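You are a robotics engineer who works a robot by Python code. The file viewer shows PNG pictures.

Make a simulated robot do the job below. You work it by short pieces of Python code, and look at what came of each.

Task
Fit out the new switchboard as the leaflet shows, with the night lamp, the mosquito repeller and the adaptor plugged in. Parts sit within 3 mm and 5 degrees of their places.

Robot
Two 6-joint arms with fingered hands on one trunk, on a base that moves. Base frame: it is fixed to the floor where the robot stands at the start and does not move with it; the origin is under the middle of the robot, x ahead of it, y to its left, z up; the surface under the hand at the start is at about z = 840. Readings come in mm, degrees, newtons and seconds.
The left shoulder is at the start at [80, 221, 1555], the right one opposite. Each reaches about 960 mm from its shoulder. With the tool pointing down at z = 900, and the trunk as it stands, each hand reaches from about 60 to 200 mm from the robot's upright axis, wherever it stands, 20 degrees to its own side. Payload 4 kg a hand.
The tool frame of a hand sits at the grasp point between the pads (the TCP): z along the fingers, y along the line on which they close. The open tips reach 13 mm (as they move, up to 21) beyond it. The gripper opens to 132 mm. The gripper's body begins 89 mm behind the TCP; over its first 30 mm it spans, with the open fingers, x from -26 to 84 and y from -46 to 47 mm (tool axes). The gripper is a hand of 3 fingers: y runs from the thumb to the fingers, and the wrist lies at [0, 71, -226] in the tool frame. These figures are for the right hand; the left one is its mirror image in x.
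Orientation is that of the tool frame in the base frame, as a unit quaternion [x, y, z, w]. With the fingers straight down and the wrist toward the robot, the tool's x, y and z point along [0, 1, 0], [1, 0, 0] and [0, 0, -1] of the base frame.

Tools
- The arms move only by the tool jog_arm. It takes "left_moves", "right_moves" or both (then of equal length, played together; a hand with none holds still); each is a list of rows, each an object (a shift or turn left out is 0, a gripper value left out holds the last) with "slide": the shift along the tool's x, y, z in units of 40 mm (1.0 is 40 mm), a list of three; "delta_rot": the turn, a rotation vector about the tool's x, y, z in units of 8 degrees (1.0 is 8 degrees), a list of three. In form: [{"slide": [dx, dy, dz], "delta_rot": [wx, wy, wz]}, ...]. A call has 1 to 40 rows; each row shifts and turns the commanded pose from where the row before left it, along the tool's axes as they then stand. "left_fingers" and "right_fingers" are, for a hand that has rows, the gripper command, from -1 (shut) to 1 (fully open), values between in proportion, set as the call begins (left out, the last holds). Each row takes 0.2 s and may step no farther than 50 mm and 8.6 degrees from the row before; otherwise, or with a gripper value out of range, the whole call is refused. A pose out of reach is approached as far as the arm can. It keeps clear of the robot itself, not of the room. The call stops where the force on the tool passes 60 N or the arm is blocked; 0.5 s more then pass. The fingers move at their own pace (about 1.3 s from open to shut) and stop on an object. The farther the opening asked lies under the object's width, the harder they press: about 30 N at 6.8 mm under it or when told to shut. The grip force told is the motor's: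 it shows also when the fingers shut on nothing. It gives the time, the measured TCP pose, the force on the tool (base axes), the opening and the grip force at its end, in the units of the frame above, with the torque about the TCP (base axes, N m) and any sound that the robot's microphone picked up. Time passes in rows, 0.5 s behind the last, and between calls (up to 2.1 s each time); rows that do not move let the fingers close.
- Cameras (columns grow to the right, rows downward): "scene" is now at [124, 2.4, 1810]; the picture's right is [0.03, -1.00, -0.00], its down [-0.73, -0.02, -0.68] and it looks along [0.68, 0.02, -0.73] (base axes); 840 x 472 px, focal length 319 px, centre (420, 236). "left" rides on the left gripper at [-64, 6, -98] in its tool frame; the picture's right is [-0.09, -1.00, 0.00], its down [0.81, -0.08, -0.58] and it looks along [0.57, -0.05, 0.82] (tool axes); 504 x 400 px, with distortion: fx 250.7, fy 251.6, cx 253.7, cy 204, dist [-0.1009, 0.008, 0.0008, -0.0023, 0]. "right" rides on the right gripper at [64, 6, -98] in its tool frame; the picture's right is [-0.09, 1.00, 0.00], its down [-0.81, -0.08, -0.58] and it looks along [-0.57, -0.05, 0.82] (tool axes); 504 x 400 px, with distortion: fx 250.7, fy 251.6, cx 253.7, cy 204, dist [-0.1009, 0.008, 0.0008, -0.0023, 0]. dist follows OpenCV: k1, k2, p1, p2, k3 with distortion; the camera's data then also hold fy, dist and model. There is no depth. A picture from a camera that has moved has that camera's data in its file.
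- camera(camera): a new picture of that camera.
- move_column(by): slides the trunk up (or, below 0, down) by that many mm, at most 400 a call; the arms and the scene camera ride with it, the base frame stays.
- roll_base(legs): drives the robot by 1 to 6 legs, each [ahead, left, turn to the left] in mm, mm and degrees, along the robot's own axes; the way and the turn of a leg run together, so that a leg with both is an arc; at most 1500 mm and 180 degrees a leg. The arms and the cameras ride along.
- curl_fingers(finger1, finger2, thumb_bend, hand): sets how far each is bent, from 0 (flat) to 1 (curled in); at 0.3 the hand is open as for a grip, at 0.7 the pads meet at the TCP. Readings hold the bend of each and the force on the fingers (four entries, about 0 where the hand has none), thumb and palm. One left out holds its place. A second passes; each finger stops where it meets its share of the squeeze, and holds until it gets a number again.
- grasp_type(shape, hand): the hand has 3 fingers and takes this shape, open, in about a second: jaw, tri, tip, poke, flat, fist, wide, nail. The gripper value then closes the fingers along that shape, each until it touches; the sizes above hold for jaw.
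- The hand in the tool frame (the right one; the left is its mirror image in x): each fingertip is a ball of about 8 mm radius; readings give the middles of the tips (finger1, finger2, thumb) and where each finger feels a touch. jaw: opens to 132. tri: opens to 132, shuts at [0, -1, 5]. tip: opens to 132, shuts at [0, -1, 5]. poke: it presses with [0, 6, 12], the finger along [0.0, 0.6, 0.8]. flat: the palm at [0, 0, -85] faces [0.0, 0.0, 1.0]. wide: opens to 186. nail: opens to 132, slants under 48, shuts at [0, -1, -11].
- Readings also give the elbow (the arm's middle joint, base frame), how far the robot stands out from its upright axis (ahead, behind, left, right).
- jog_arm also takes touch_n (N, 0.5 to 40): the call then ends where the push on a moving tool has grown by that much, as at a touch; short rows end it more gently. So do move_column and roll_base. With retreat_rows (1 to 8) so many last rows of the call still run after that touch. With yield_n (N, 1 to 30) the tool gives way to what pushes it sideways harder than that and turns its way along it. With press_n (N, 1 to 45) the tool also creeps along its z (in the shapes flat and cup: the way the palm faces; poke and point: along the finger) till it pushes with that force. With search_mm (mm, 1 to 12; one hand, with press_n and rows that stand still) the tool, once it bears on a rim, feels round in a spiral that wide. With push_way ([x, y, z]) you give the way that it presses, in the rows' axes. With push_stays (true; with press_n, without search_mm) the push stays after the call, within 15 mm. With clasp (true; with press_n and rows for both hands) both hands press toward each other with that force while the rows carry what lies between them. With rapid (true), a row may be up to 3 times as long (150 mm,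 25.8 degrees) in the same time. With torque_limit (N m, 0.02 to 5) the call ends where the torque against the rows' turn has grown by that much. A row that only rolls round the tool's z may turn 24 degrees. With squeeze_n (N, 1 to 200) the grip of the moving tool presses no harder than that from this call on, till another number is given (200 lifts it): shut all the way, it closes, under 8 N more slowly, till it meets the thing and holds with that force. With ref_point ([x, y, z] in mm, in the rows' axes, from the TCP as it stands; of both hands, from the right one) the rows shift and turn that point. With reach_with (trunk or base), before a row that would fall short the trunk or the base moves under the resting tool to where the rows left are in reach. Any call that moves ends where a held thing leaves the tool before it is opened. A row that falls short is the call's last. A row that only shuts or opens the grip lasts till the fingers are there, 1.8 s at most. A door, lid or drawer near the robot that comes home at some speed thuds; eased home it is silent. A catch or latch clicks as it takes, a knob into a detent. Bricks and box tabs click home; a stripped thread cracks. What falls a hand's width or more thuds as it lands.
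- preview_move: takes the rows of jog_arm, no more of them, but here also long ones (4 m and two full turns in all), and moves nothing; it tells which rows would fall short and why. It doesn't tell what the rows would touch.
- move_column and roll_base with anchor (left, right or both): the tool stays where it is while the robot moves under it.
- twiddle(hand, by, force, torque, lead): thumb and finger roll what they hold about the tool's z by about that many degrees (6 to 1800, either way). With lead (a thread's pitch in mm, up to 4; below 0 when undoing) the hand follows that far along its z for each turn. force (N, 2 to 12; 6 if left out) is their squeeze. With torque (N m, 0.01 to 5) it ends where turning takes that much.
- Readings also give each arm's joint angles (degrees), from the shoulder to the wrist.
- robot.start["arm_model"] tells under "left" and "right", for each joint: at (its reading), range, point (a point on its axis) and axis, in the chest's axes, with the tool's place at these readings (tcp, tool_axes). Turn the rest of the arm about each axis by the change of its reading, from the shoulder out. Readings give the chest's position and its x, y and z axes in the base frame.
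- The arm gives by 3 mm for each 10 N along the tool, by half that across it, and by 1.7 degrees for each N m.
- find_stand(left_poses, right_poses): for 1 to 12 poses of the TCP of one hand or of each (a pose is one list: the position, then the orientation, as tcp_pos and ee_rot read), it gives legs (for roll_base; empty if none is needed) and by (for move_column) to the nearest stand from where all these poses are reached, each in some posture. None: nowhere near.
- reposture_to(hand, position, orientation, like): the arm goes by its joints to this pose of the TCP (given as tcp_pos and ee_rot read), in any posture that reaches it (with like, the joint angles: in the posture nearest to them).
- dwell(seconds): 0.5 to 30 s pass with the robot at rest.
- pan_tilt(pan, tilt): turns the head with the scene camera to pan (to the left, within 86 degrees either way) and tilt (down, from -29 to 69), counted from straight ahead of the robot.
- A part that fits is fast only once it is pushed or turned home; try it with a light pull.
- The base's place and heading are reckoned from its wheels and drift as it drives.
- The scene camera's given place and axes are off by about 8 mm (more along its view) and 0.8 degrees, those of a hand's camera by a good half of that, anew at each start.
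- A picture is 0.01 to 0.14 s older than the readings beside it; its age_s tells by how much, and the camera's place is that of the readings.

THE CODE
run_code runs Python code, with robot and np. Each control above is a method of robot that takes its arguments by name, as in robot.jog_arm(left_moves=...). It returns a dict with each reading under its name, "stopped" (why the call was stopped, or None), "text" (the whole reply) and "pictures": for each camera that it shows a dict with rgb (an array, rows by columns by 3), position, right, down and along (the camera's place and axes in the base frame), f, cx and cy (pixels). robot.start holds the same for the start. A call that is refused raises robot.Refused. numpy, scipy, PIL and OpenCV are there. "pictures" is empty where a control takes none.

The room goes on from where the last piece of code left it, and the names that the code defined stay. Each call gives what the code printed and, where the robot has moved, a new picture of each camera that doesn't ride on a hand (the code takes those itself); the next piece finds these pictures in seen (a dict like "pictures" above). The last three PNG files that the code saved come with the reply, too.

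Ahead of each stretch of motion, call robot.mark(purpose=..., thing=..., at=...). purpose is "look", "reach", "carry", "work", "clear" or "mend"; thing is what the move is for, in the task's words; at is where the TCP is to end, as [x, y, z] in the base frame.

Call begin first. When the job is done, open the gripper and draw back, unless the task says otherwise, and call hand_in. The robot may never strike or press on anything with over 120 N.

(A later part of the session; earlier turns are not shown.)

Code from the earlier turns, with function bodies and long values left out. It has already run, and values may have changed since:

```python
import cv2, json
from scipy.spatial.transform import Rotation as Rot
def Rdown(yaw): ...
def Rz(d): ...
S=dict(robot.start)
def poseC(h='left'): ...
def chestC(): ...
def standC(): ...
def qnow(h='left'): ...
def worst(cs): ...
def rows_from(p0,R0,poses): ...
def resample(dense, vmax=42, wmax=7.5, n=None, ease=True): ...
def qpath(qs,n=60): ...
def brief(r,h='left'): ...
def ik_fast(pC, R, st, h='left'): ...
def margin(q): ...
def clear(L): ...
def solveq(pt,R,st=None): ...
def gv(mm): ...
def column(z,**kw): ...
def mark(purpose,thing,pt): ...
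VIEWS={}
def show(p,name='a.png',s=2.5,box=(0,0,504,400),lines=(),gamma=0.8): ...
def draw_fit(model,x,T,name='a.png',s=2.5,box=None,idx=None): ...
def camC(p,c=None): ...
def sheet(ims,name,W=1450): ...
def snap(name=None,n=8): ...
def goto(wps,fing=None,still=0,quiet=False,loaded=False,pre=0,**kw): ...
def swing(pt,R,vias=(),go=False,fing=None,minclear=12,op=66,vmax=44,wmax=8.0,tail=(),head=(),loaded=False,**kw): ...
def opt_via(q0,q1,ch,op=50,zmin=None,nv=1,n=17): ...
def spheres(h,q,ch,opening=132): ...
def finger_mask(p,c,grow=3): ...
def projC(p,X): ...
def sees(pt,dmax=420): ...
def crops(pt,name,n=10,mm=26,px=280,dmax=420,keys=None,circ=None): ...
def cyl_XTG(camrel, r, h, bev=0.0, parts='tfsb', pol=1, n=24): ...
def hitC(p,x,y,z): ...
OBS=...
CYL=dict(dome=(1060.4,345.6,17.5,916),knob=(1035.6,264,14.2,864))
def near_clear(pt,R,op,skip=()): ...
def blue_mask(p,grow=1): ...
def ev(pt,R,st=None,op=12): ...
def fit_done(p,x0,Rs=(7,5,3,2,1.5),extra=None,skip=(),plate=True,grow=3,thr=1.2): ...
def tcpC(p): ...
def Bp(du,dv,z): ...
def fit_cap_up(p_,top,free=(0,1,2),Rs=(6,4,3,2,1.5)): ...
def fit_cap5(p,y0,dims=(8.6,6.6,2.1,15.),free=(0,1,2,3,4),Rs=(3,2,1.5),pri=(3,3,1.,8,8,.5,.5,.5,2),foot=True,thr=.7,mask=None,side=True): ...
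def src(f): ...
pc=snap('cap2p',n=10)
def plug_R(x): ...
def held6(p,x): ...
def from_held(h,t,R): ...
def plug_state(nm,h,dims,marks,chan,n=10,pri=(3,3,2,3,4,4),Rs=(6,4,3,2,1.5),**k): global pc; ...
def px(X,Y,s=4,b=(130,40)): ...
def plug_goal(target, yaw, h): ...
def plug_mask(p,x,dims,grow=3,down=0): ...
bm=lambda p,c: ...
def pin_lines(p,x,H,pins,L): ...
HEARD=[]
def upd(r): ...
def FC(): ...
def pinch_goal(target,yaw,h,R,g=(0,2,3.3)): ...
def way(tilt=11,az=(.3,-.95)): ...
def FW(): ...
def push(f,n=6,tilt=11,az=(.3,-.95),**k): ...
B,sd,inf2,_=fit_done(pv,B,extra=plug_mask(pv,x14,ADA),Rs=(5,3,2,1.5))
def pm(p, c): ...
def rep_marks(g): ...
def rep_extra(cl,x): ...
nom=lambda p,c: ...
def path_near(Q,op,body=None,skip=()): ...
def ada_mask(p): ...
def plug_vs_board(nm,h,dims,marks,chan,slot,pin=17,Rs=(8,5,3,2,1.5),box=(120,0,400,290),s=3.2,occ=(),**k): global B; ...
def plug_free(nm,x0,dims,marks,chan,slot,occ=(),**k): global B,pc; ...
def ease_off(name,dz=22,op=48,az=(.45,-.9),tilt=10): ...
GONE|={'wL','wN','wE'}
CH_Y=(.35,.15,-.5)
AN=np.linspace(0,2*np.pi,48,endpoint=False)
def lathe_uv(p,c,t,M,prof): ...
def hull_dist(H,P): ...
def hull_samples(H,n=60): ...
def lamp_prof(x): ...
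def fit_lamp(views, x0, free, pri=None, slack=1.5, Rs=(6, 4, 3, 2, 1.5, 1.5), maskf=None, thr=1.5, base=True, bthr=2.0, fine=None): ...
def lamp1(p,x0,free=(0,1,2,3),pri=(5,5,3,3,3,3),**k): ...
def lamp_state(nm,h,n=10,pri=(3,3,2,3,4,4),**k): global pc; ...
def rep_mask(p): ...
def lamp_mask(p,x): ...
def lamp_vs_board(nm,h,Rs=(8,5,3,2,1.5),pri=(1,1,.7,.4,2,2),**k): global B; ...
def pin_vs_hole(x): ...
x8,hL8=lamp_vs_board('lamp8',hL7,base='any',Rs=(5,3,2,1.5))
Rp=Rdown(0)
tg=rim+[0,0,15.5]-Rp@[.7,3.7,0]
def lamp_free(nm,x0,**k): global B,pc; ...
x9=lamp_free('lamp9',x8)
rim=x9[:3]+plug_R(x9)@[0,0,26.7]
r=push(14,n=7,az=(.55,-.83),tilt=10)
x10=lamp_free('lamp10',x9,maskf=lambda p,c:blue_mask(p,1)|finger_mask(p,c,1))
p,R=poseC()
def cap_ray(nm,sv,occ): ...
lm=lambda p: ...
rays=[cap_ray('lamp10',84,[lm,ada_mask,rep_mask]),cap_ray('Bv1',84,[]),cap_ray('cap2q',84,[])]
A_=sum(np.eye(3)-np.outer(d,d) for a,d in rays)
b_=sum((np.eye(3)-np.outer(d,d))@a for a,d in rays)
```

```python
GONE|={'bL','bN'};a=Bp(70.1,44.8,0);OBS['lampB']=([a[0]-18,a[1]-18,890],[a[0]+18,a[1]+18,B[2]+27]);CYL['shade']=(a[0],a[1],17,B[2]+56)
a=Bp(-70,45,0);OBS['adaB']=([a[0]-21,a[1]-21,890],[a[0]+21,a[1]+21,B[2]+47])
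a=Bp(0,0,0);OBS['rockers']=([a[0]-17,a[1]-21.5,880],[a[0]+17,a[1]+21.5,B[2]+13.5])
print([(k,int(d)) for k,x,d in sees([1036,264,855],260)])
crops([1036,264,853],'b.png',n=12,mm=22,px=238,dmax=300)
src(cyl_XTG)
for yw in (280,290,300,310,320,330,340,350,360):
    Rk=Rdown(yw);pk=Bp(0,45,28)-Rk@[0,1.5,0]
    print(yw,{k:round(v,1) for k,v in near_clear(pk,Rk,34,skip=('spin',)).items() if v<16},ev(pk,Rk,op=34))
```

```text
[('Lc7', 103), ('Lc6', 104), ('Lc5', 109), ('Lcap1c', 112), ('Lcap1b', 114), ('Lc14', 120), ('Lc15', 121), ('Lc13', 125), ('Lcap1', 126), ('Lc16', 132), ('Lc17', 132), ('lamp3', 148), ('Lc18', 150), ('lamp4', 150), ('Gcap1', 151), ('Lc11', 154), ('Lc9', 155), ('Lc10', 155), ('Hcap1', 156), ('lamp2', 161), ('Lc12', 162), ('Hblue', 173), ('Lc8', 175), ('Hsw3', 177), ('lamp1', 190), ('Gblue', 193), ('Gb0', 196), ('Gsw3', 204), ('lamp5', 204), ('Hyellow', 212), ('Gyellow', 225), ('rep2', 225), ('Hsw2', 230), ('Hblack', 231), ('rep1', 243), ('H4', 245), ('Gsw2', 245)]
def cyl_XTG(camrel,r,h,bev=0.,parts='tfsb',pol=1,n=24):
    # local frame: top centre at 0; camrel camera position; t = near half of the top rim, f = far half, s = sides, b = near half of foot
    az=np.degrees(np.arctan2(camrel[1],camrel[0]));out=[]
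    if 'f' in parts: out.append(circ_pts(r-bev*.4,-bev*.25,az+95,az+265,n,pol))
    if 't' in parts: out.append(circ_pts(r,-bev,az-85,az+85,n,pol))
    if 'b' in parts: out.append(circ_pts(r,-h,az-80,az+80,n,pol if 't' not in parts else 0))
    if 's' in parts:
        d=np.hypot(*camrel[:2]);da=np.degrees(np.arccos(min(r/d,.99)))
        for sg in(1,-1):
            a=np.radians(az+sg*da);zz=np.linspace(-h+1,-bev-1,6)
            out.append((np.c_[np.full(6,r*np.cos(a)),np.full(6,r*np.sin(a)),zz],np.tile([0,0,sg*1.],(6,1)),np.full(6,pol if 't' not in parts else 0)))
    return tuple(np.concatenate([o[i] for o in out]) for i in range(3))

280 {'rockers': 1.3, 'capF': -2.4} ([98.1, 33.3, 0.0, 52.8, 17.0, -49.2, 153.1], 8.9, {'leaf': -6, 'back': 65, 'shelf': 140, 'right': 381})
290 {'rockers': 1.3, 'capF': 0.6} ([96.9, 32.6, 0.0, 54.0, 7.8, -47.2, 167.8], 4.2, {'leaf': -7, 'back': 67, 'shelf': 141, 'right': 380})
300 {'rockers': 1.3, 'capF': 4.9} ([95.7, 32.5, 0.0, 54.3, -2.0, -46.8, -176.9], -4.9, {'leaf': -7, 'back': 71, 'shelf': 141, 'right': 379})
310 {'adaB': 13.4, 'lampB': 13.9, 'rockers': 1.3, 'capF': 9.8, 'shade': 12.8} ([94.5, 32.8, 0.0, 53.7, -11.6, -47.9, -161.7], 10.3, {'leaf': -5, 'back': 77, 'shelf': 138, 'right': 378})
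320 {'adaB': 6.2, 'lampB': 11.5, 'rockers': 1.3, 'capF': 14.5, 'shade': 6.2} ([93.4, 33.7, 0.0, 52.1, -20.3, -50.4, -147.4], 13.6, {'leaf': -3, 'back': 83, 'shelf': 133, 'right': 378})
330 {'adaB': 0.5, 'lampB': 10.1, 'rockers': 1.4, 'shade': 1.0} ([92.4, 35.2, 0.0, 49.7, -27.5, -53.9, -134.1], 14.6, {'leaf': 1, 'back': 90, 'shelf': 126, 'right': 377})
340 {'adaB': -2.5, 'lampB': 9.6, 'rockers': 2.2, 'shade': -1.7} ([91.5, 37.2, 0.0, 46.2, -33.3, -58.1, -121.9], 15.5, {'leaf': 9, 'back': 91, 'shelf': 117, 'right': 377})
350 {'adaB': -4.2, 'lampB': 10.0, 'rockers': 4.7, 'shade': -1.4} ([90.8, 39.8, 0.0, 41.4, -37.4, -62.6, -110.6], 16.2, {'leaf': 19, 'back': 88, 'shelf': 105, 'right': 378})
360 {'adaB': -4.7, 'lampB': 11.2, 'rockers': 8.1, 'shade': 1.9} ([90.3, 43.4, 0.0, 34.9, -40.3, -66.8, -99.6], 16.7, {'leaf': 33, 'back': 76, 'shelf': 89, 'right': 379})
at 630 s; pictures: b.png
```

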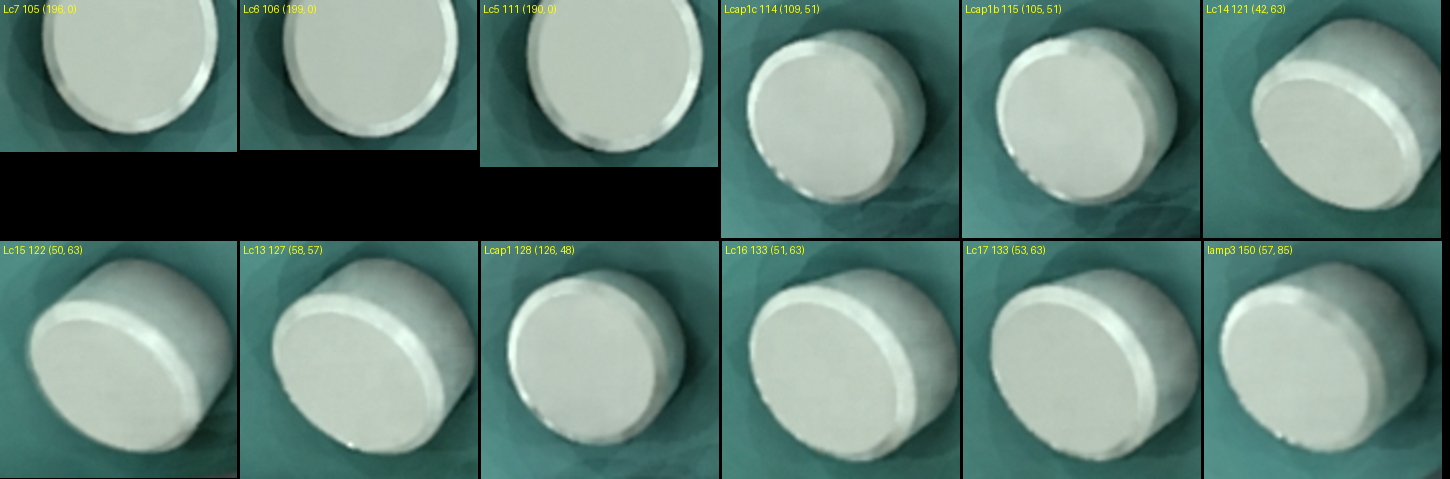

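```python
CHY0=CH_Y;CH_Y=(1,-.6,-.2)
vs=[VIEWS[k] for k in('lamp1','Lcap1b','Lc13','Lc17','lamp3','Lcap1','Hcap1')]
xk,sd,inf,dr=fit_lamp(vs,[1035.6,264,843.6,0,0,0,36,36,16,4,14,14,16,12,18,5,18],[0,1,2,10,11,12,13,14],base=False,pri=[5,5,1],Rs=(8,6,4,3,2,1.5));CH_Y=CHY0;print(xk,sd,inf)
ims=dr()
# spindle top from several views, in board coordinates
def spin_ray(nm,occ):
    pv=VIEWS[nm];m=np.zeros((400,504),np.uint8)
    for f in occ: m=m|f(pv)
    g=set(GONE)
    if not occ: GONE.clear()
    Bv,sd,inf,dbg=fit_done(pv,B,extra=m,Rs=(6,5,3,2,1.5));GONE.update(g)
    c0=Bv[:3]+Rz(Bv[3])@[0,45,22];x=projC(pv,c0[None])[0];bx=(int(x[0])-12,int(x[1])-14,int(x[0])+12,int(x[1])+10)
    a=np.linspace(0,2*np.pi,30);ls=[(projC(pv,np.c_[c0[0]+3*np.cos(a),c0[1]+3*np.sin(a),np.full(30,z)]),col) for z,col in((c0[2],(255,0,0)),(Bv[2]+11,(0,255,0)))]
    ims.append(show(pv,None,11,bx,lines=ls,gamma=.7))
for nm,occ in (('lamp10',[lm,ada_mask,rep_mask]),('Bv1',[]),('cap2p',[]),('cap2o',[]),('ada14',[ada_mask])): spin_ray(nm,occ)
sheet(ims,'a.png')
st=standC()
for yw in (308,313,318):
    Rk=Rdown(yw);print(yw,[(z,(lambda e:(e[0][3],e[1],e[2]['leaf'],e[2]['shelf']) if e else None)(ev(Bp(0,45,28),Rk,(*st[:3],z),op=34))) for z in (1525,1535,1545,1555,1565)])
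```

```text
[1035.25  263.96  842.69    0.      0.      0.     36.     36.     16.
    4.     14.03   14.12   16.42   12.     18.      5.     18.  ] [0.31 0.3  0.57 0.07 0.06 0.13 5.   5.  ] {'n': 348, 'nb': 0, 'mad': 0.09, 'inl': 0.98}
308 [(1525, (45.0, 9.2, 17, 112)), (1535, (41.6, 10.0, 25, 99)), (1545, (37.8, 11.0, 34, 83)), (1555, (33.2, 12.2, 43, 65)), (1565, (27.2, 12.3, 56, 43))]
313 [(1525, (44.3, 12.9, 19, 110)), (1535, (40.8, 12.9, 27, 96)), (1545, (36.9, 12.9, 36, 80)), (1555, (32.1, 12.9, 46, 61)), (1565, (25.7, 12.9, 59, 38))]
318 [(1525, (43.3, 13.5, 21, 107)), (1535, (39.7, 13.5, 29, 92)), (1545, (35.6, 13.5, 38, 75)), (1555, (30.6, 13.5, 49, 56)), (1565, None)]
at 630 s; pictures: a.png
```

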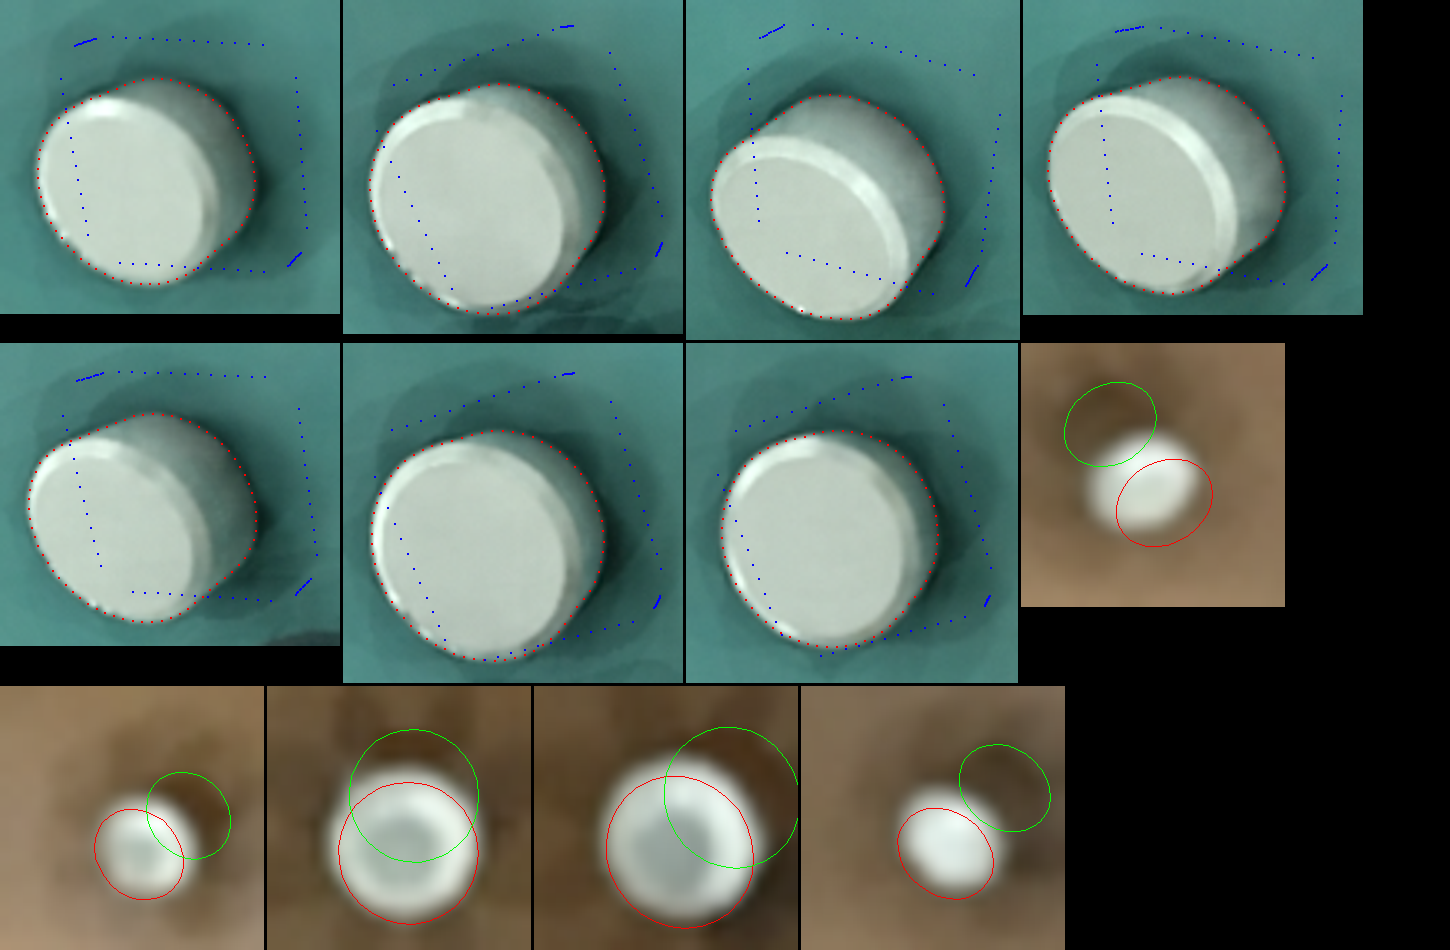

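```python
def blob(pv,c0,r=9):
    x=projC(pv,c0[None])[0];i,j=int(round(x[0])),int(round(x[1]));a=pv['rgb'][j-r:j+r+1,i-r:i+r+1].astype(float);w=a[...,2]
    lo=np.median(np.r_[w[0],w[-1],w[:,0],w[:,-1]]);w=np.clip((w-lo)/(np.percentile(w,92)-lo)*2-.5,0,1);Y,X=np.mgrid[j-r:j+r+1,i-r:i+r+1];return (w*X).sum()/w.sum(),(w*Y).sum()/w.sum()
rays=[]
for nm,occ in (('lamp10',[lm,ada_mask,rep_mask]),('lamp11',[lm,ada_mask,rep_mask]),('Bv1',[]),('cap2p',[]),('cap2q',[]),('cap2o',[]),('ada14',[ada_mask]),('ada6',[ada_mask])):
    pv=VIEWS[nm];m=np.zeros((400,504),np.uint8)
    for f in occ: m=m|f(pv)
    g=set(GONE)
    if not occ: GONE.clear()
    Bv,sd,inf,dbg=fit_done(pv,B,extra=m,Rs=(6,5,3,2,1.5));GONE.update(g)
    h_=hitC(pv,*blob(pv,Bv[:3]+Rz(Bv[3])@[0,45,20.5],11),Bv[2]+20.5);d=Rz(-Bv[3])@(camC(pv)-h_);a=Rz(-Bv[3])@(h_-Bv[:3]);print(nm,a,d/d[2]);rays.append((a,d/np.linalg.norm(d)))
A_=sum(np.eye(3)-np.outer(d,d) for a,d in rays);b_=sum((np.eye(3)-np.outer(d,d))@a for a,d in rays);SP=np.linalg.solve(A_,b_);print('spindle blob',SP)
gK=np.array([1035.4,264,860.])
for yw in (245,255,265,275): print(yw,ev(gK,Rdown(yw),op=38),{k:round(v,1) for k,v in near_clear(gK,Rdown(yw),38).items() if v<25})
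```

```text
lamp10 [ 0.97 44.5  20.5 ] [ 0.47 -0.45  1.  ]
lamp11 [ 0.91 44.88 20.5 ] [ 0.41 -0.4   1.  ]
Bv1 [-0.12 44.92 20.5 ] [-0.32 -0.29  1.  ]
cap2p [ 0.2  44.89 20.5 ] [-0.01 -0.23  1.  ]
cap2q [ 0.13 44.51 20.5 ] [ 0.02 -0.21  1.  ]
cap2o [ 0.06 44.62 20.5 ] [-0.27 -0.14  1.  ]
ada14 [ 0.11 44.69 20.5 ] [-0.41 -0.45  1.  ]
ada6 [ 0.12 45.21 20.5 ] [-0.47 -0.51  1.  ]
spindle blob [ 0.33 45.05 19.67]
245 ([30.3, 1.4, 0.0, 90.0, -10.2, -52.5, -163.9], 8.1, {'leaf': 244, 'back': 264, 'shelf': 231, 'right': 103}) {'lampH': 14.4, 'floor': 3.2, 'knob': 4.7}
255 ([28.6, 2.0, 0.0, 89.3, -18.8, -55.4, -149.9], 22.1, {'leaf': 245, 'back': 261, 'shelf': 230, 'right': 104}) {'lampH': 12.3, 'floor': 3.2, 'knob': 4.7}
265 ([27.1, 2.9, 0.0, 88.2, -25.9, -59.6, -137.2], 34.8, {'leaf': 246, 'back': 259, 'shelf': 229, 'right': 94}) {'lampH': 11.3, 'floor': 3.2, 'knob': 4.8}
275 ([25.8, 4.2, 0.0, 86.7, -31.4, -64.9, -125.8], 46.2, {'leaf': 247, 'back': 259, 'shelf': 227, 'right': 82}) {'lampH': 11.9, 'floor': 3.2, 'knob': 4.8}
at 630 s; pictures: none, as the robot has not moved
```

```python
RK=Rdown(256);hovK=gK+[-3,2,34]-RK@[0,1.8,0];h0=hovK+[-22,18,30]
p,R=poseC();hd=[(p+[45,0,2],R)]
vias=opt_via(solveq(*hd[-1]),solveq(h0,RK),chestC(),op=38,zmin=920,nv=2)
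Q=qpath([qnow(),solveq(*hd[-1])]+vias+[solveq(h0,RK)]);print(path_near(Q,38))
mark('reach','regulator knob',gK)
assert min(path_near(Q,38).values(),default=99)>10
swing(h0,RK,vias=vias,head=hd,tail=[(hovK+[-4,3,12],RK),(hovK,RK)],op=38,go=True,fing=gv(37))
KD=(14.05,12.2,1.8,18.)
def knob_up(p_,top,free=(0,1,2),Rs=(6,4,3,2,1.5),pri=(5,5,1.5,1,1,.5,.5,.5,2),**k):
    t,R=tcpC(p_);up=R.T@[0,0,1.];rv=np.cross([0,0,-1.],up);rv=np.degrees(rv/np.linalg.norm(rv)*np.arccos(-up[2])) if np.linalg.norm(rv)>1e-6 else rv
    y,sd,inf,dbg=fit_cap5(p_,np.r_[R.T@(np.array(top)-t),rv[:2]],dims=KD,free=free,Rs=Rs,pri=pri,**k);return t+R@y[:3],y,inf,dbg
pv=snap('knob1',n=12);top,y,inf,dbg=knob_up(pv,[1035.4,264,861.3]);print(top,y,inf)
draw_fit(*dbg,'a.png',s=7,box=(195,100,315,220));None
```

```text
{'shade': 20}
({'leaf': (59, 2), 'shelf': (125, 0), 'counter': (68, 6), 'back': (73, 3), 'right': (135, 3)}, 925, 15)
t 634.8 stop None pC [1033.48  265.77  891.8 ] q [29.3, 1.5, 0.0, 95.2, -18.0, -60.7, -151.5] F [-0.3, -0.4, -0.2] T [-0.03, 0.02, 0.01] open 36.7 grip 0.0 stand [ 777.45 -342.2    21.99 1488.5 ]
[1035.74  265.3   861.4 ] [ 3.05  1.83 30.15  0.09  0.02 14.05 12.2   1.8  18.  ] {'n': 91, 'N': 98, 'mad': 0.18, 'inl': 0.92}
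at 635 s; pictures: scene, a.png
```

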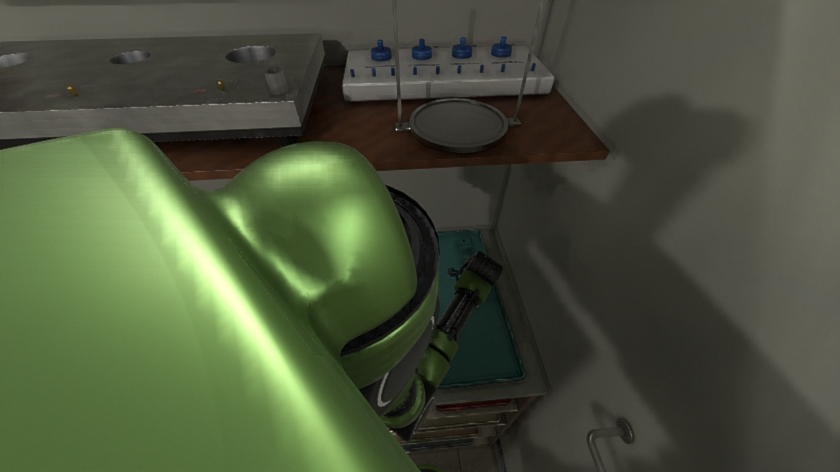

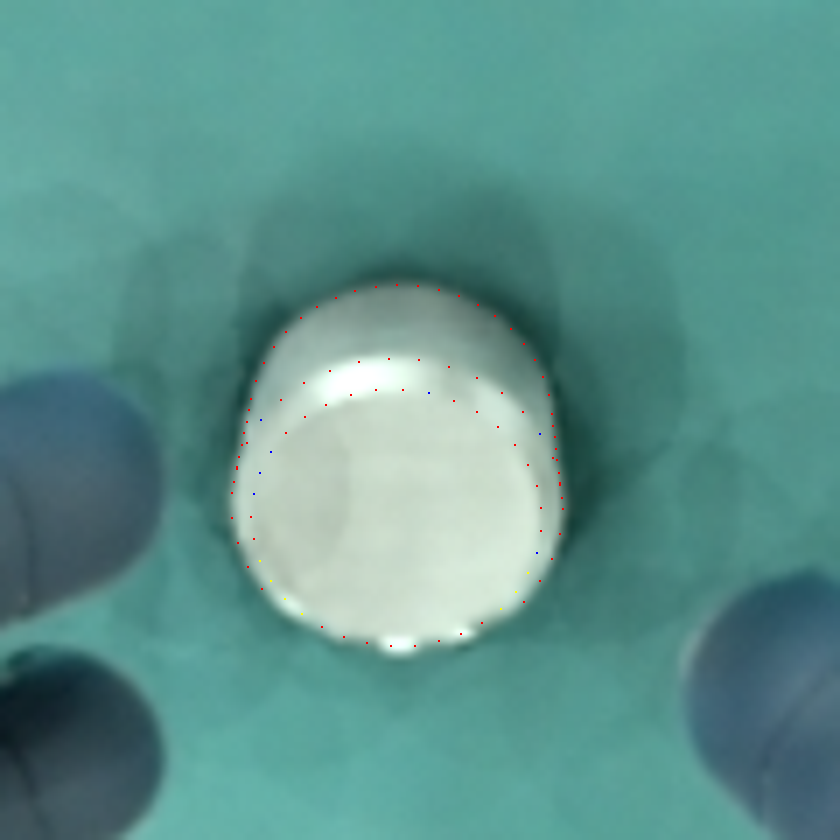

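```python
p,R=poseC();gK=top-R@[.6,1.8,-1.3];mark('reach','regulator knob',gK)
goto([(gK+[0,0,20],None,1),(gK+[0,0,6],None,1),(gK,None,2)],touch_n=3)
pv=snap('knob2',n=10);top,y,inf,dbg=knob_up(pv,top);print(top,y,inf,S['left_finger forces'])
draw_fit(*dbg,'a.png',s=7,box=(195,120,315,240));None
```

```text
t 636.5 stop None pC [1035.07  266.84  862.7 ] q [29.0, 1.8, 0.0, 90.0, -19.1, -56.2, -149.5] F [0.4, -0.6, 0.6] T [0.0, 0.04, 0.03] open 36.7 grip 0.1 stand [ 777.45 -342.2    21.99 1488.5 ]
[1036.24  265.04  861.86] [ 1.13  2.25  1.39  0.21  0.01 14.05 12.2   1.8  18.  ] {'n': 98, 'N': 98, 'mad': 0.19, 'inl': 0.94} [0.0, 0.0, 0.0, 0.0, 0.0, 0.1]
at 637 s; pictures: scene, a.png
```

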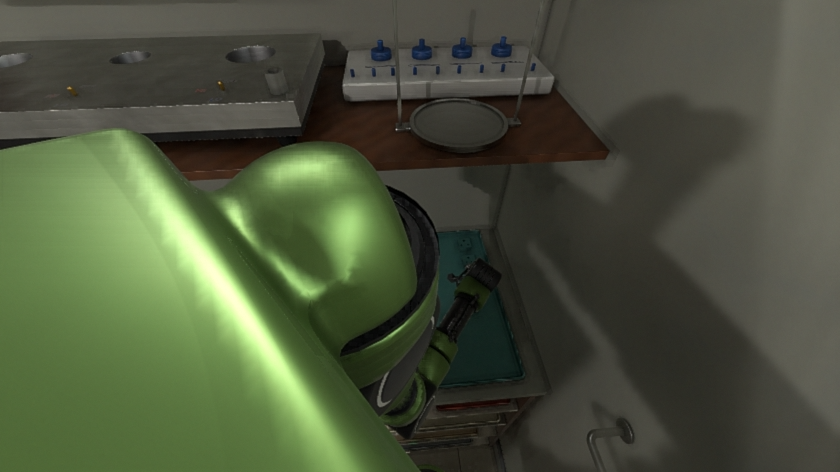

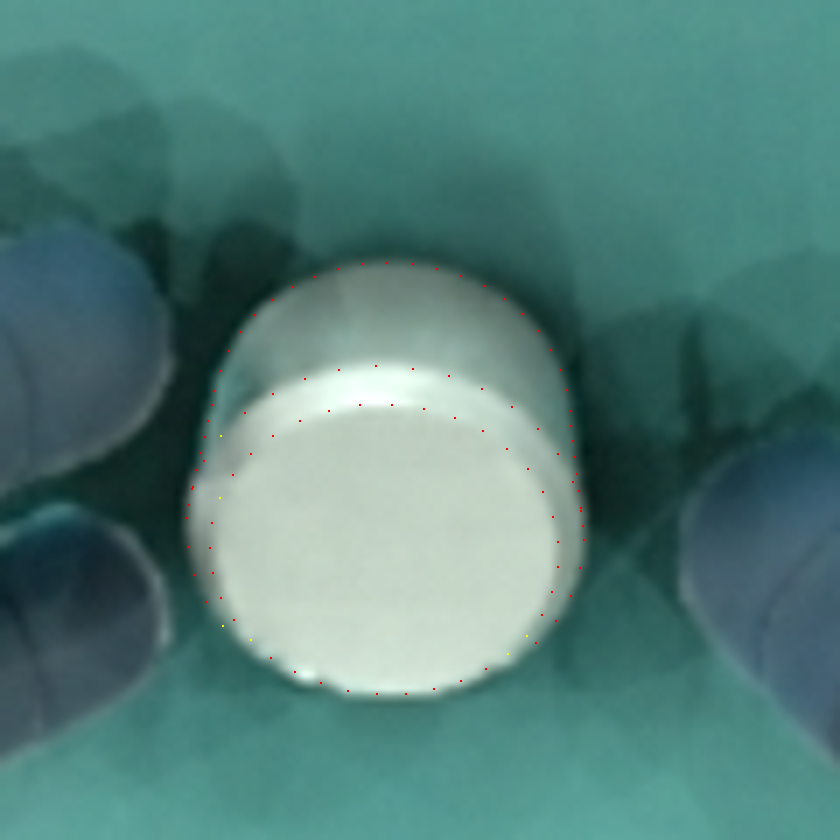

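```python
r=upd(robot.jog_arm(left_moves=[dict(slide=[.4/40,.2/40,3.1/40])],left_fingers=gv(31)));print(FW(),S['left_finger forces'])
r=upd(robot.jog_arm(left_moves=[dict(slide=[0,0,0])]*4,left_fingers=-1,squeeze_n=15));brief(r);print(S['left_fingertips'],S['left_finger forces'],S['left_touch'])
pv=snap('knob3',n=12);hk,sd,inf,dbg=fit_cap5(pv,[.7,1.8,-1.8,0,0],dims=KD,pri=(3,3,1.5,6,6,.5,.5,.5,2),Rs=(5,3,2,1.5));print(hk,sd,inf)
draw_fit(*dbg,'a.png',s=7,box=(195,120,315,240));None
```

```text
[ 0.1 -0.2  0.2] [0.1, 0.0, 0.0, 0.0, 0.0, 0.1]
t 638.5 stop None pC [1035.82  265.89  859.4 ] q [29.0, 1.9, 0.0, 89.2, -19.2, -55.6, -149.2] F [-0.5, 0.5, -0.1] T [0.01, 0.04, -0.04] open 20.1 grip 15.1 stand [ 777.45 -342.2    21.99 1488.5 ]
[[-11.5, 17.8, 5.2], [11.7, 18.5, 5.0], [-0.1, -17.6, 2.8]] [7.7, 7.0, 0.0, 0.0, 14.6, 0.1] [[-9.0, 13.2, 5.5], [8.6, 12.5, 4.2], [0.0, -11.3, 2.8]]
[ 0.51  1.93 -2.94  1.1   1.03 14.05 12.2   1.8  18.  ] [0.13 0.05 0.22 0.33 0.27] {'n': 84, 'N': 98, 'mad': 0.19, 'inl': 0.92}
at 639 s; pictures: scene, a.png
```

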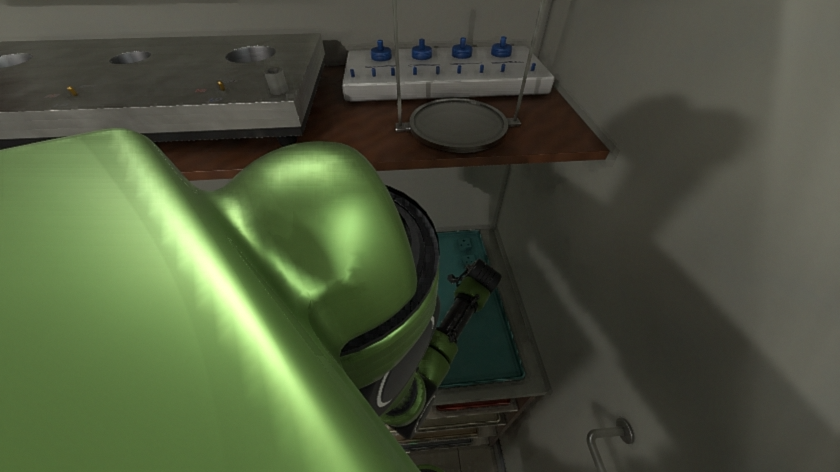

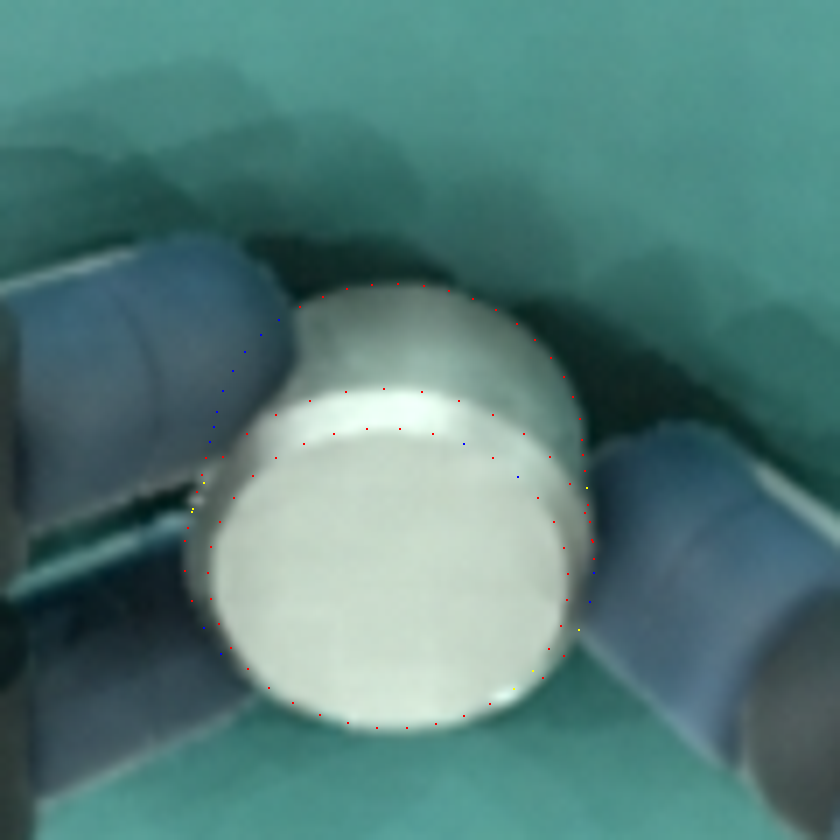

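```python
mark('carry','regulator knob',Bp(.3,45,27))
column(1545)
pv=snap('knob4',n=12);hk,sd,inf,dbg=fit_cap5(pv,hk,dims=KD,pri=(3,3,1.5,6,6,.5,.5,.5,2),Rs=(4,3,2,1.5));print(hk,sd,inf,S['left_finger forces'])
draw_fit(*dbg,'a.png',s=6,box=(195,120,315,240))
def knob_bottom(h): return h[:3]+Rot.from_rotvec(np.radians([h[3],h[4],0])).as_matrix()@[0,0,18.]
def knob_goal(tip,dz,yaw,h,k=1.):
    Mt=Rot.from_rotvec(np.radians([h[3]*k,h[4]*k,0])).as_matrix();R=Rdown(yaw)@Mt.T;return tip+[0,0,dz]-R@knob_bottom(h),R
CYL.pop('knob',None);tipK=Bp(.3,45,21)
for yw in (310,314,318):
    pk,Rk=knob_goal(tipK,0,yw,hk);print(yw,ev(pk-[0,0,8],Rk,op=21),{k:round(v,1) for k,v in near_clear(pk-[0,0,7],Rk,21,skip=('spin',)).items() if v<20},{k:round(v,1) for k,v in near_clear(pk-[0,0,7],Rk,33,skip=('spin',)).items() if v<20})
pk,Rk=knob_goal(tipK,0,314,hk);hv=pk+[10,-4,52];p,R=poseC();hd=[(p+[-20,16,18],R)]
vias=opt_via(solveq(*hd[-1]),solveq(hv,Rk),chestC(),op=21,zmin=968,nv=2)
bodyK=np.array([[14*np.cos(a),2+14*np.sin(a),15] for a in AN[::4]])
Q=qpath([solveq(*hd[-1])]+vias+[solveq(hv,Rk)],101);print(path_near(Q,21,bodyK))
swing(hv,Rk,vias=vias,head=hd,tail=[(pk+[1,0,36],Rk),(pk+[0,0,14],Rk)],op=21)
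```

```text
t 639.9 stop None pC [1034.94  267.13  914.5 ] q [29.1, 1.9, 0.0, 89.2, -19.2, -55.5, -149.2] F [-0.4, 0.0, 0.2] T [0.02, -0.02, 0.0] open 20.0 grip 15.4 stand [ 777.45 -342.2    21.99 1546.3 ]
[ 0.67  1.92 -2.92  1.25 -0.21 14.05 12.2   1.8  18.  ] [0.14 0.05 0.24 0.33 0.27] {'n': 84, 'N': 98, 'mad': 0.26, 'inl': 0.93} [7.9, 7.1, 0.1, 0.0, 14.9, 0.1]
310 ([94.7, 38.7, 0.0, 33.6, -14.1, -35.2, -157.8], 12.3, {'leaf': 42, 'back': 78, 'shelf': 68, 'right': 381}) {'adaB': 13.6, 'lampB': 18.1, 'rockers': 3.0, 'capF': 10.9, 'shade': 14.2} {'adaB': 12.9, 'lampB': 15.5, 'rockers': 2.8, 'capF': 10.4, 'shade': 13.8}
314 ([94.3, 39.2, 0.0, 32.9, -18.5, -36.0, -150.7], 12.7, {'leaf': 44, 'back': 81, 'shelf': 66, 'right': 381}) {'adaB': 11.0, 'lampB': 17.3, 'rockers': 3.0, 'capF': 12.6, 'shade': 11.9} {'adaB': 9.9, 'lampB': 14.5, 'rockers': 2.8, 'capF': 12.2, 'shade': 11.2}
318 ([93.9, 39.7, 0.0, 31.8, -22.7, -37.1, -143.8], 13.1, {'leaf': 47, 'back': 83, 'shelf': 62, 'right': 380}) {'adaB': 8.6, 'lampB': 16.6, 'rockers': 3.1, 'capF': 14.2, 'shade': 9.8} {'adaB': 7.0, 'lampB': 13.6, 'rockers': 2.8, 'capF': 14.0, 'shade': 8.7}
{'shade': 18, 'backW': 30, 'body-shade': 16}
({'leaf': (51, 2), 'shelf': (89, 3), 'counter': (77, 6), 'back': (30, 6), 'right': (125, 4)}, 935, 13)
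19 [[1016, 284, 935], [979, 401, 1014], [900, 473, 1049], [804, 499, 1022], [698, 501, 987], [584, 487, 974]] every row is in reach
at 640 s; pictures: scene, a.png
```

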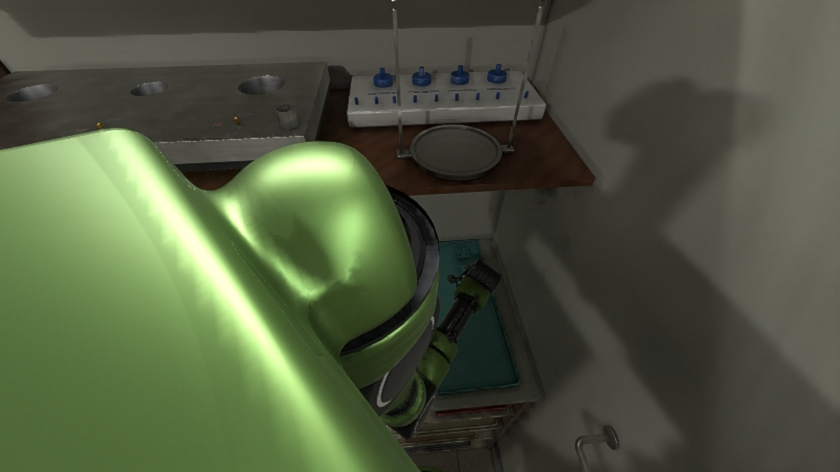

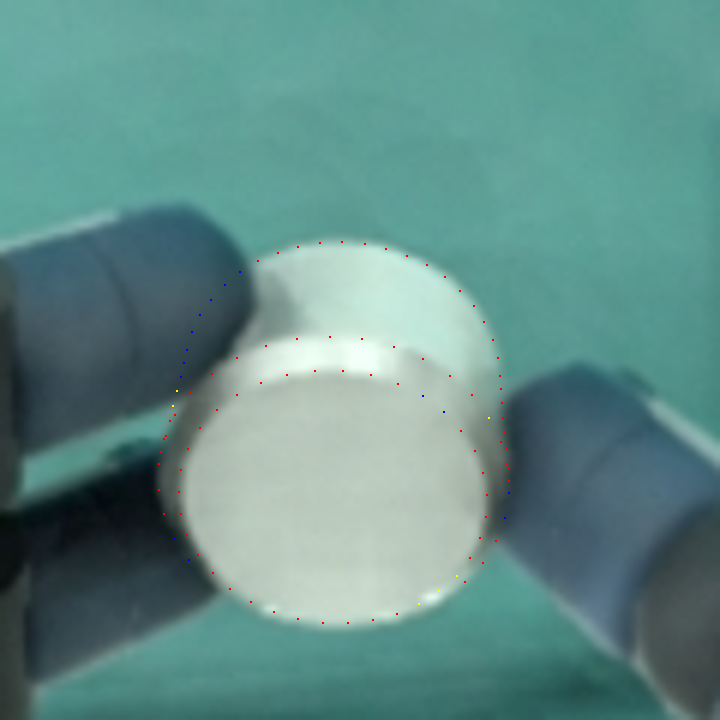

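```python
pk,Rk=knob_goal(tipK,0,312,hk);p,R=poseC();hv=pk+[12,-3,54]
Ps=[p,p+[-30,12,10],np.array([800,385,958.]),np.array([600,440,977.]),np.array([530,452,978.]),hv,pk+[1.5,0,38],pk+[0,0,14]]
from scipy.interpolate import PchipInterpolator
from scipy.spatial.transform import Slerp
s_=np.r_[0,np.cumsum(np.linalg.norm(np.diff(Ps,axis=0),axis=1))];f_=PchipInterpolator(s_,np.array(Ps));sl=Slerp([0,s_[4],s_[-1]+1],Rot.from_matrix([R,Rk,Rk]))
dense=[(f_(t),sl(t).as_matrix()) for t in np.linspace(0,s_[-1],160)]
Q=[ik_fast(a,b,standC()) for a,b in dense];print(path_near(Q,21,bodyK),min(margin(q) for q in Q),min(q[3] for q in Q),worst([clear(spheres('left',q,chestC(),21)) for q in Q[::4]]));print([q.round(0).tolist() for q in Q[::30]])
rows=rows_from(p,R,resample(dense,42,8.));print(len(rows),robot.preview_move(left_moves=rows)['text'].split('\n')[0])
```

```text
{'adaB': 22, 'lampB': 24, 'rockers': 21, 'capF': 18, 'spin': 18, 'shade': 13, 'body-rockers': 21, 'body-capF': 19, 'body-spin': 12, 'body-shade': 19} 12.464740617040746 42.174887156781274 {'leaf': (47, 2), 'shelf': (89, 1), 'counter': (59, 6), 'back': (78, 6), 'right': (104, 4)}
[[29.0, 2.0, 0.0, 89.0, -19.0, -55.0, -149.0], [44.0, 2.0, 0.0, 94.0, -16.0, -59.0, -154.0], [59.0, 6.0, 0.0, 91.0, -14.0, -60.0, -157.0], [72.0, 12.0, 0.0, 85.0, -13.0, -61.0, -158.0], [84.0, 21.0, 0.0, 74.0, -14.0, -59.0, -156.0], [94.0, 33.0, 0.0, 54.0, -13.0, -50.0, -159.0]]
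17 every row is in reach
at 640 s; pictures: scene
```

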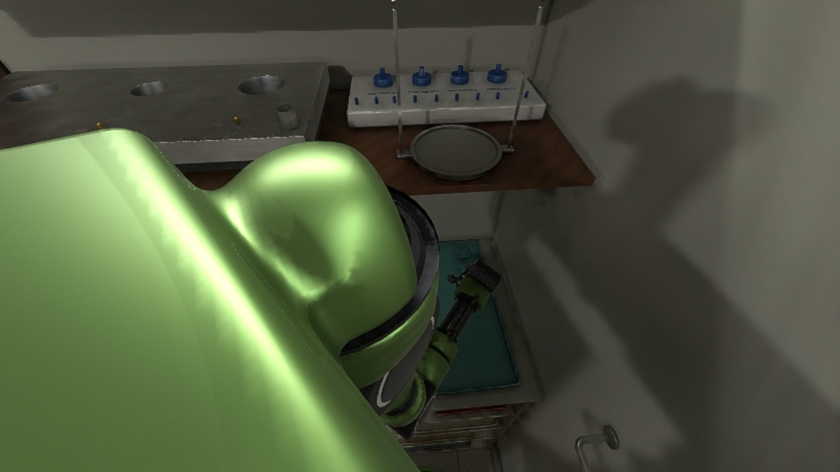

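```python
Ps=[p,p+[-30,12,10],np.array([800,385,958.]),np.array([600,440,978.]),np.array([520,453,979.]),pk+[14,-2,54],pk+[2,0,42]]
s_=np.r_[0,np.cumsum(np.linalg.norm(np.diff(Ps,axis=0),axis=1))];f_=PchipInterpolator(s_,np.array(Ps));sl=Slerp([0,s_[4],s_[-1]+1],Rot.from_matrix([R,Rk,Rk]))
dense=[(f_(t),sl(t).as_matrix()) for t in np.linspace(0,s_[-1],160)]
mark('carry','regulator knob',pk-[0,0,7])
r=upd(robot.jog_arm(left_moves=rows_from(p,R,resample(dense,42,8.))));brief(r)
def knob_mask(p_,h,grow=3):
    t,R_=tcpC(p_);Mt=Rot.from_rotvec(np.radians([h[3],h[4],0])).as_matrix();X=np.concatenate([np.c_[14.1*np.cos(AN),14.1*np.sin(AN),np.full(48,z)] for z in(0,18)])@Mt.T+h[:3]
    m=np.zeros((400,504),np.uint8);cv2.fillConvexPoly(m,cv2.convexHull(projC(p_,X@R_.T+t).round().astype(np.int32)),1);return cv2.dilate(m,np.ones((2*grow+1,2*grow+1),np.uint8))
def knob_state(nm,h,Rs=(8,5,3,2,1.5),pri=(1.5,1.5,1.,3,3,.5,.5,.5,2)):
    global B,pc,tipK
    pc=snap(nm,n=10);y,sd,inf,dbg=fit_cap5(pc,h,dims=KD,pri=pri,Rs=(4,3,2,1.5));print('knob',y[:5],inf)
    B,sd,inf,dbg2=fit_done(pc,B,extra=knob_mask(pc,y)|lm(pc)|ada_mask(pc)|rep_mask(pc),Rs=Rs);print('board',B,sd,inf)
    p,R=poseC();tipK=Bp(.3,45,21);Mt=Rot.from_rotvec(np.radians([y[3],y[4],0])).as_matrix()
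    print('bottom-tip',p+R@knob_bottom(y)-tipK,'lean',np.degrees(R@Mt@[0,0,-1])[:2],S['left_finger forces'],FW())
    sheet(draw_fit(*dbg,None,s=4.5,box=(195,110,315,240))+draw_fit(*dbg2,None,s=1.75,box=(0,0,504,334)),'a.png');return y
hk5=knob_state('knob5',hk)
```

```text
t 643.8 stop None pC [469.65 460.73 964.3 ] q [94.7, 33.2, 0.0, 53.1, -12.5, -48.9, -159.3] F [-0.3, 1.1, 0.7] T [0.0, 0.0, 0.02] open 20.0 grip 15.2 stand [ 777.45 -342.2    21.99 1546.3 ]
knob [ 1.18  1.71 -2.3   0.76 -0.79] {'n': 80, 'N': 98, 'mad': 0.19, 'inl': 0.84}
board [466.23 413.58 884.17   0.03] [0.06 0.05 0.08 0.04] {'n': 136, 'N': 186, 'mad': 0.18, 'inl': 0.98}
bottom-tip [ 3.64  0.52 44.  ] lean [0.1  0.48] [7.7, 7.2, 0.0, 0.0, 14.6, 0.0] [-1.   0.6  0.7]
at 644 s; pictures: scene, a.png
```

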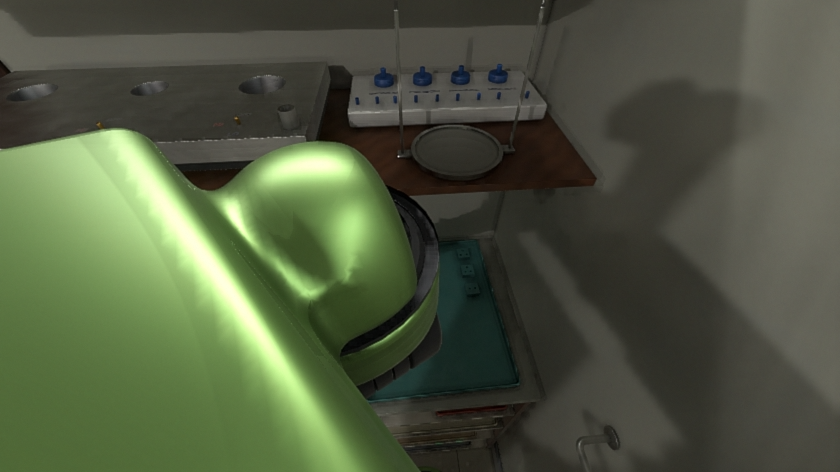

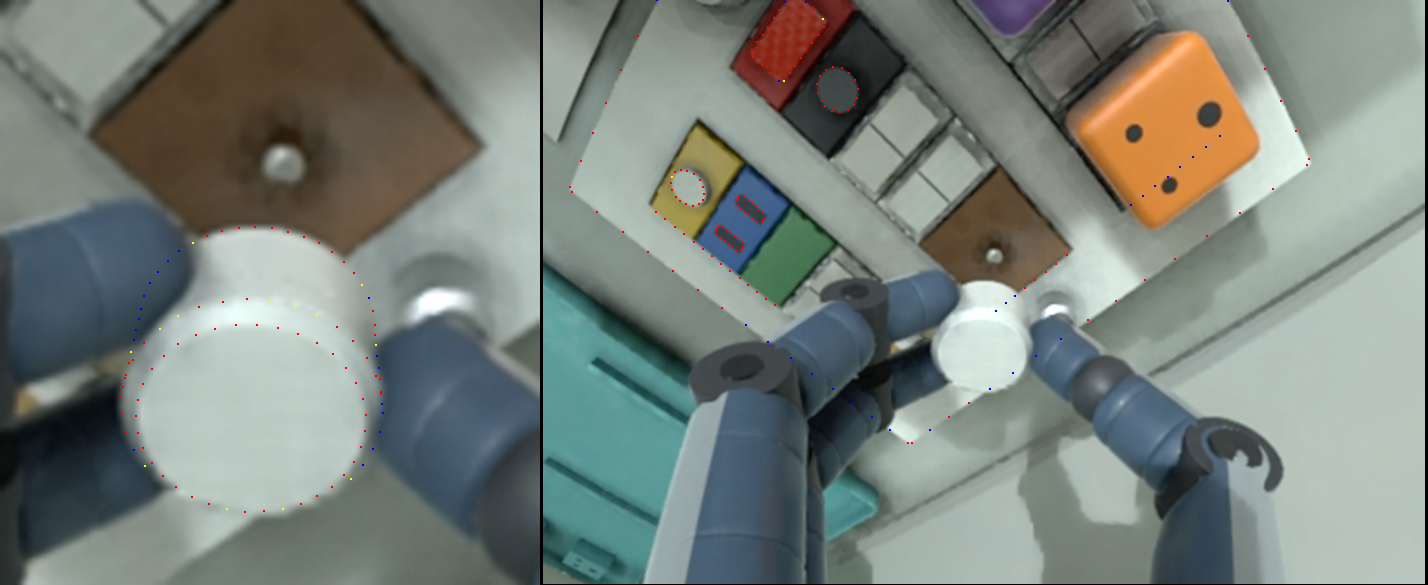

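```python
h_=hitC(pc,*blob(pc,Bp(.3,45,19.7),8),B[2]+19.7);print('spindle blob - model',h_-Bp(.3,45,19.7))
hkm=(hk+hk5)/2;pk,Rk=knob_goal(tipK,0,312,hkm);p,R=poseC()
goto([(pk+[0,0,30],Rk,1),(pk+[0,0,12],None,1),(pk+[0,0,4.5],None,1)])
hk6=knob_state('knob6',hkm,Rs=(5,3,2,1.5));p,R=poseC();print('mean model',p+R@knob_bottom(hkm)-tipK)
```

```text
spindle blob - model [0.08 0.02 0.  ]
t 645.3 stop None pC [462.68 458.09 923.4 ] q [95.2, 36.0, 0.0, 41.0, -14.3, -39.8, -156.9] F [-0.5, -0.4, 0.2] T [-0.02, -0.01, 0.02] open 19.7 grip 15.5 stand [ 777.45 -342.2    21.99 1546.3 ]
knob [ 0.74  1.39 -2.87  0.59 -0.06] {'n': 75, 'N': 98, 'mad': 0.17, 'inl': 0.92}
board [465.11 414.5  883.58   0.06] [0.06 0.05 0.07 0.04] {'n': 128, 'N': 186, 'mad': 0.2, 'inl': 0.91}
bottom-tip [-1.74 -1.13  3.18] lean [-0.61  0.13] [7.4, 7.4, 0.0, 0.0, 14.3, 0.0] [-0.1 -0.6  0.2]
mean model [-1.5  -1.32  2.93]
at 645 s; pictures: scene, a.png
```

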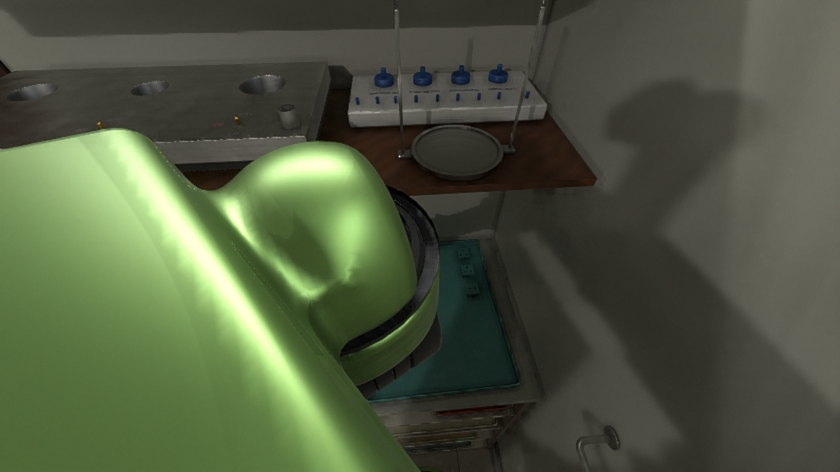

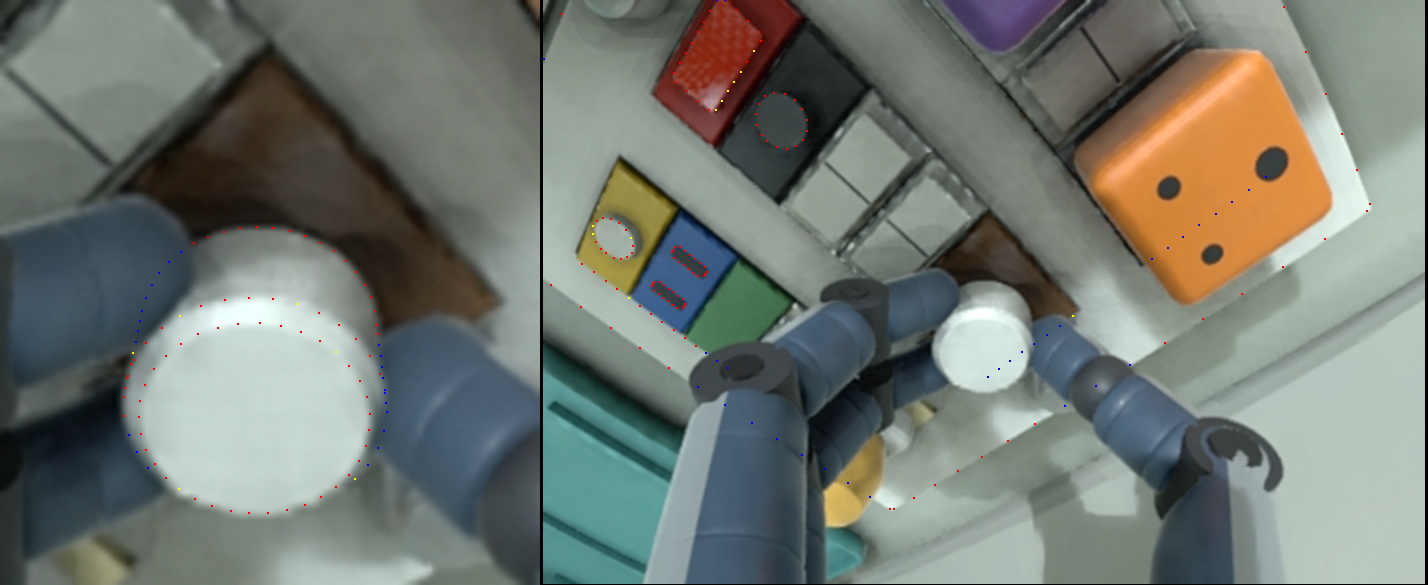

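```python
p,R=poseC();goto([(p+[1.65,1.2,-1],None,1)],quiet=True)
hk7=knob_state('knob7',hk6,Rs=(4,3,2,1.5));p,R=poseC();hkm=(hk6+hk7)/2;e=p+R@knob_bottom(hkm)-tipK;print(e)
if np.hypot(*e[:2])<1.3:
    d=-np.r_[e[:2],0]*.8;r=goto([(p+d-[0,0,1],None,1),(p+d-[0,0,e[2]+9.5],None,6)],touch_n=4)
    hk8=knob_state('knob8',hk7,Rs=(5,3,2,1.5));print(S['left_touch'])
```

```text
knob [ 0.75  1.38 -2.85  0.52  0.01] {'n': 77, 'N': 98, 'mad': 0.19, 'inl': 0.88}
board [465.39 414.46 883.99   0.04] [0.06 0.05 0.07 0.05] {'n': 125, 'N': 186, 'mad': 0.18, 'inl': 0.91}
bottom-tip [ 0.68 -0.56  2.12] lean [-0.73  0.07] [7.5, 7.4, 0.0, 0.1, 14.3, 0.0] [-0.6 -0.3 -0.3]
[ 0.67 -0.56  2.13]
t 647.7 stop None pC [465.62 458.9  911.6 ] q [95.0, 37.6, 0.0, 36.0, -15.6, -36.5, -155.2] F [0.5, 0.7, 2.3] T [0.03, 0.01, -0.01] open 19.8 grip 14.4 stand [ 777.45 -342.2    21.99 1546.4 ]
knob [ 0.9   1.32 -3.    0.37  0.24] {'n': 76, 'N': 98, 'mad': 0.18, 'inl': 0.92}
board [466.94 413.28 882.92   0.3 ] [0.07 0.05 0.08 0.05] {'n': 113, 'N': 186, 'mad': 0.21, 'inl': 0.93}
bottom-tip [ 0.09  0.19 -8.05] lean [-0.87  0.01] [7.5, 7.5, 0.1, 0.0, 14.7, 0.1] [-0.1  0.9  2.3]
[[-9.4, 11.4, 4.6], [9.9, 12.5, 3.7], [0.6, -12.1, 2.6]]
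at 648 s; pictures: scene, a.png
```

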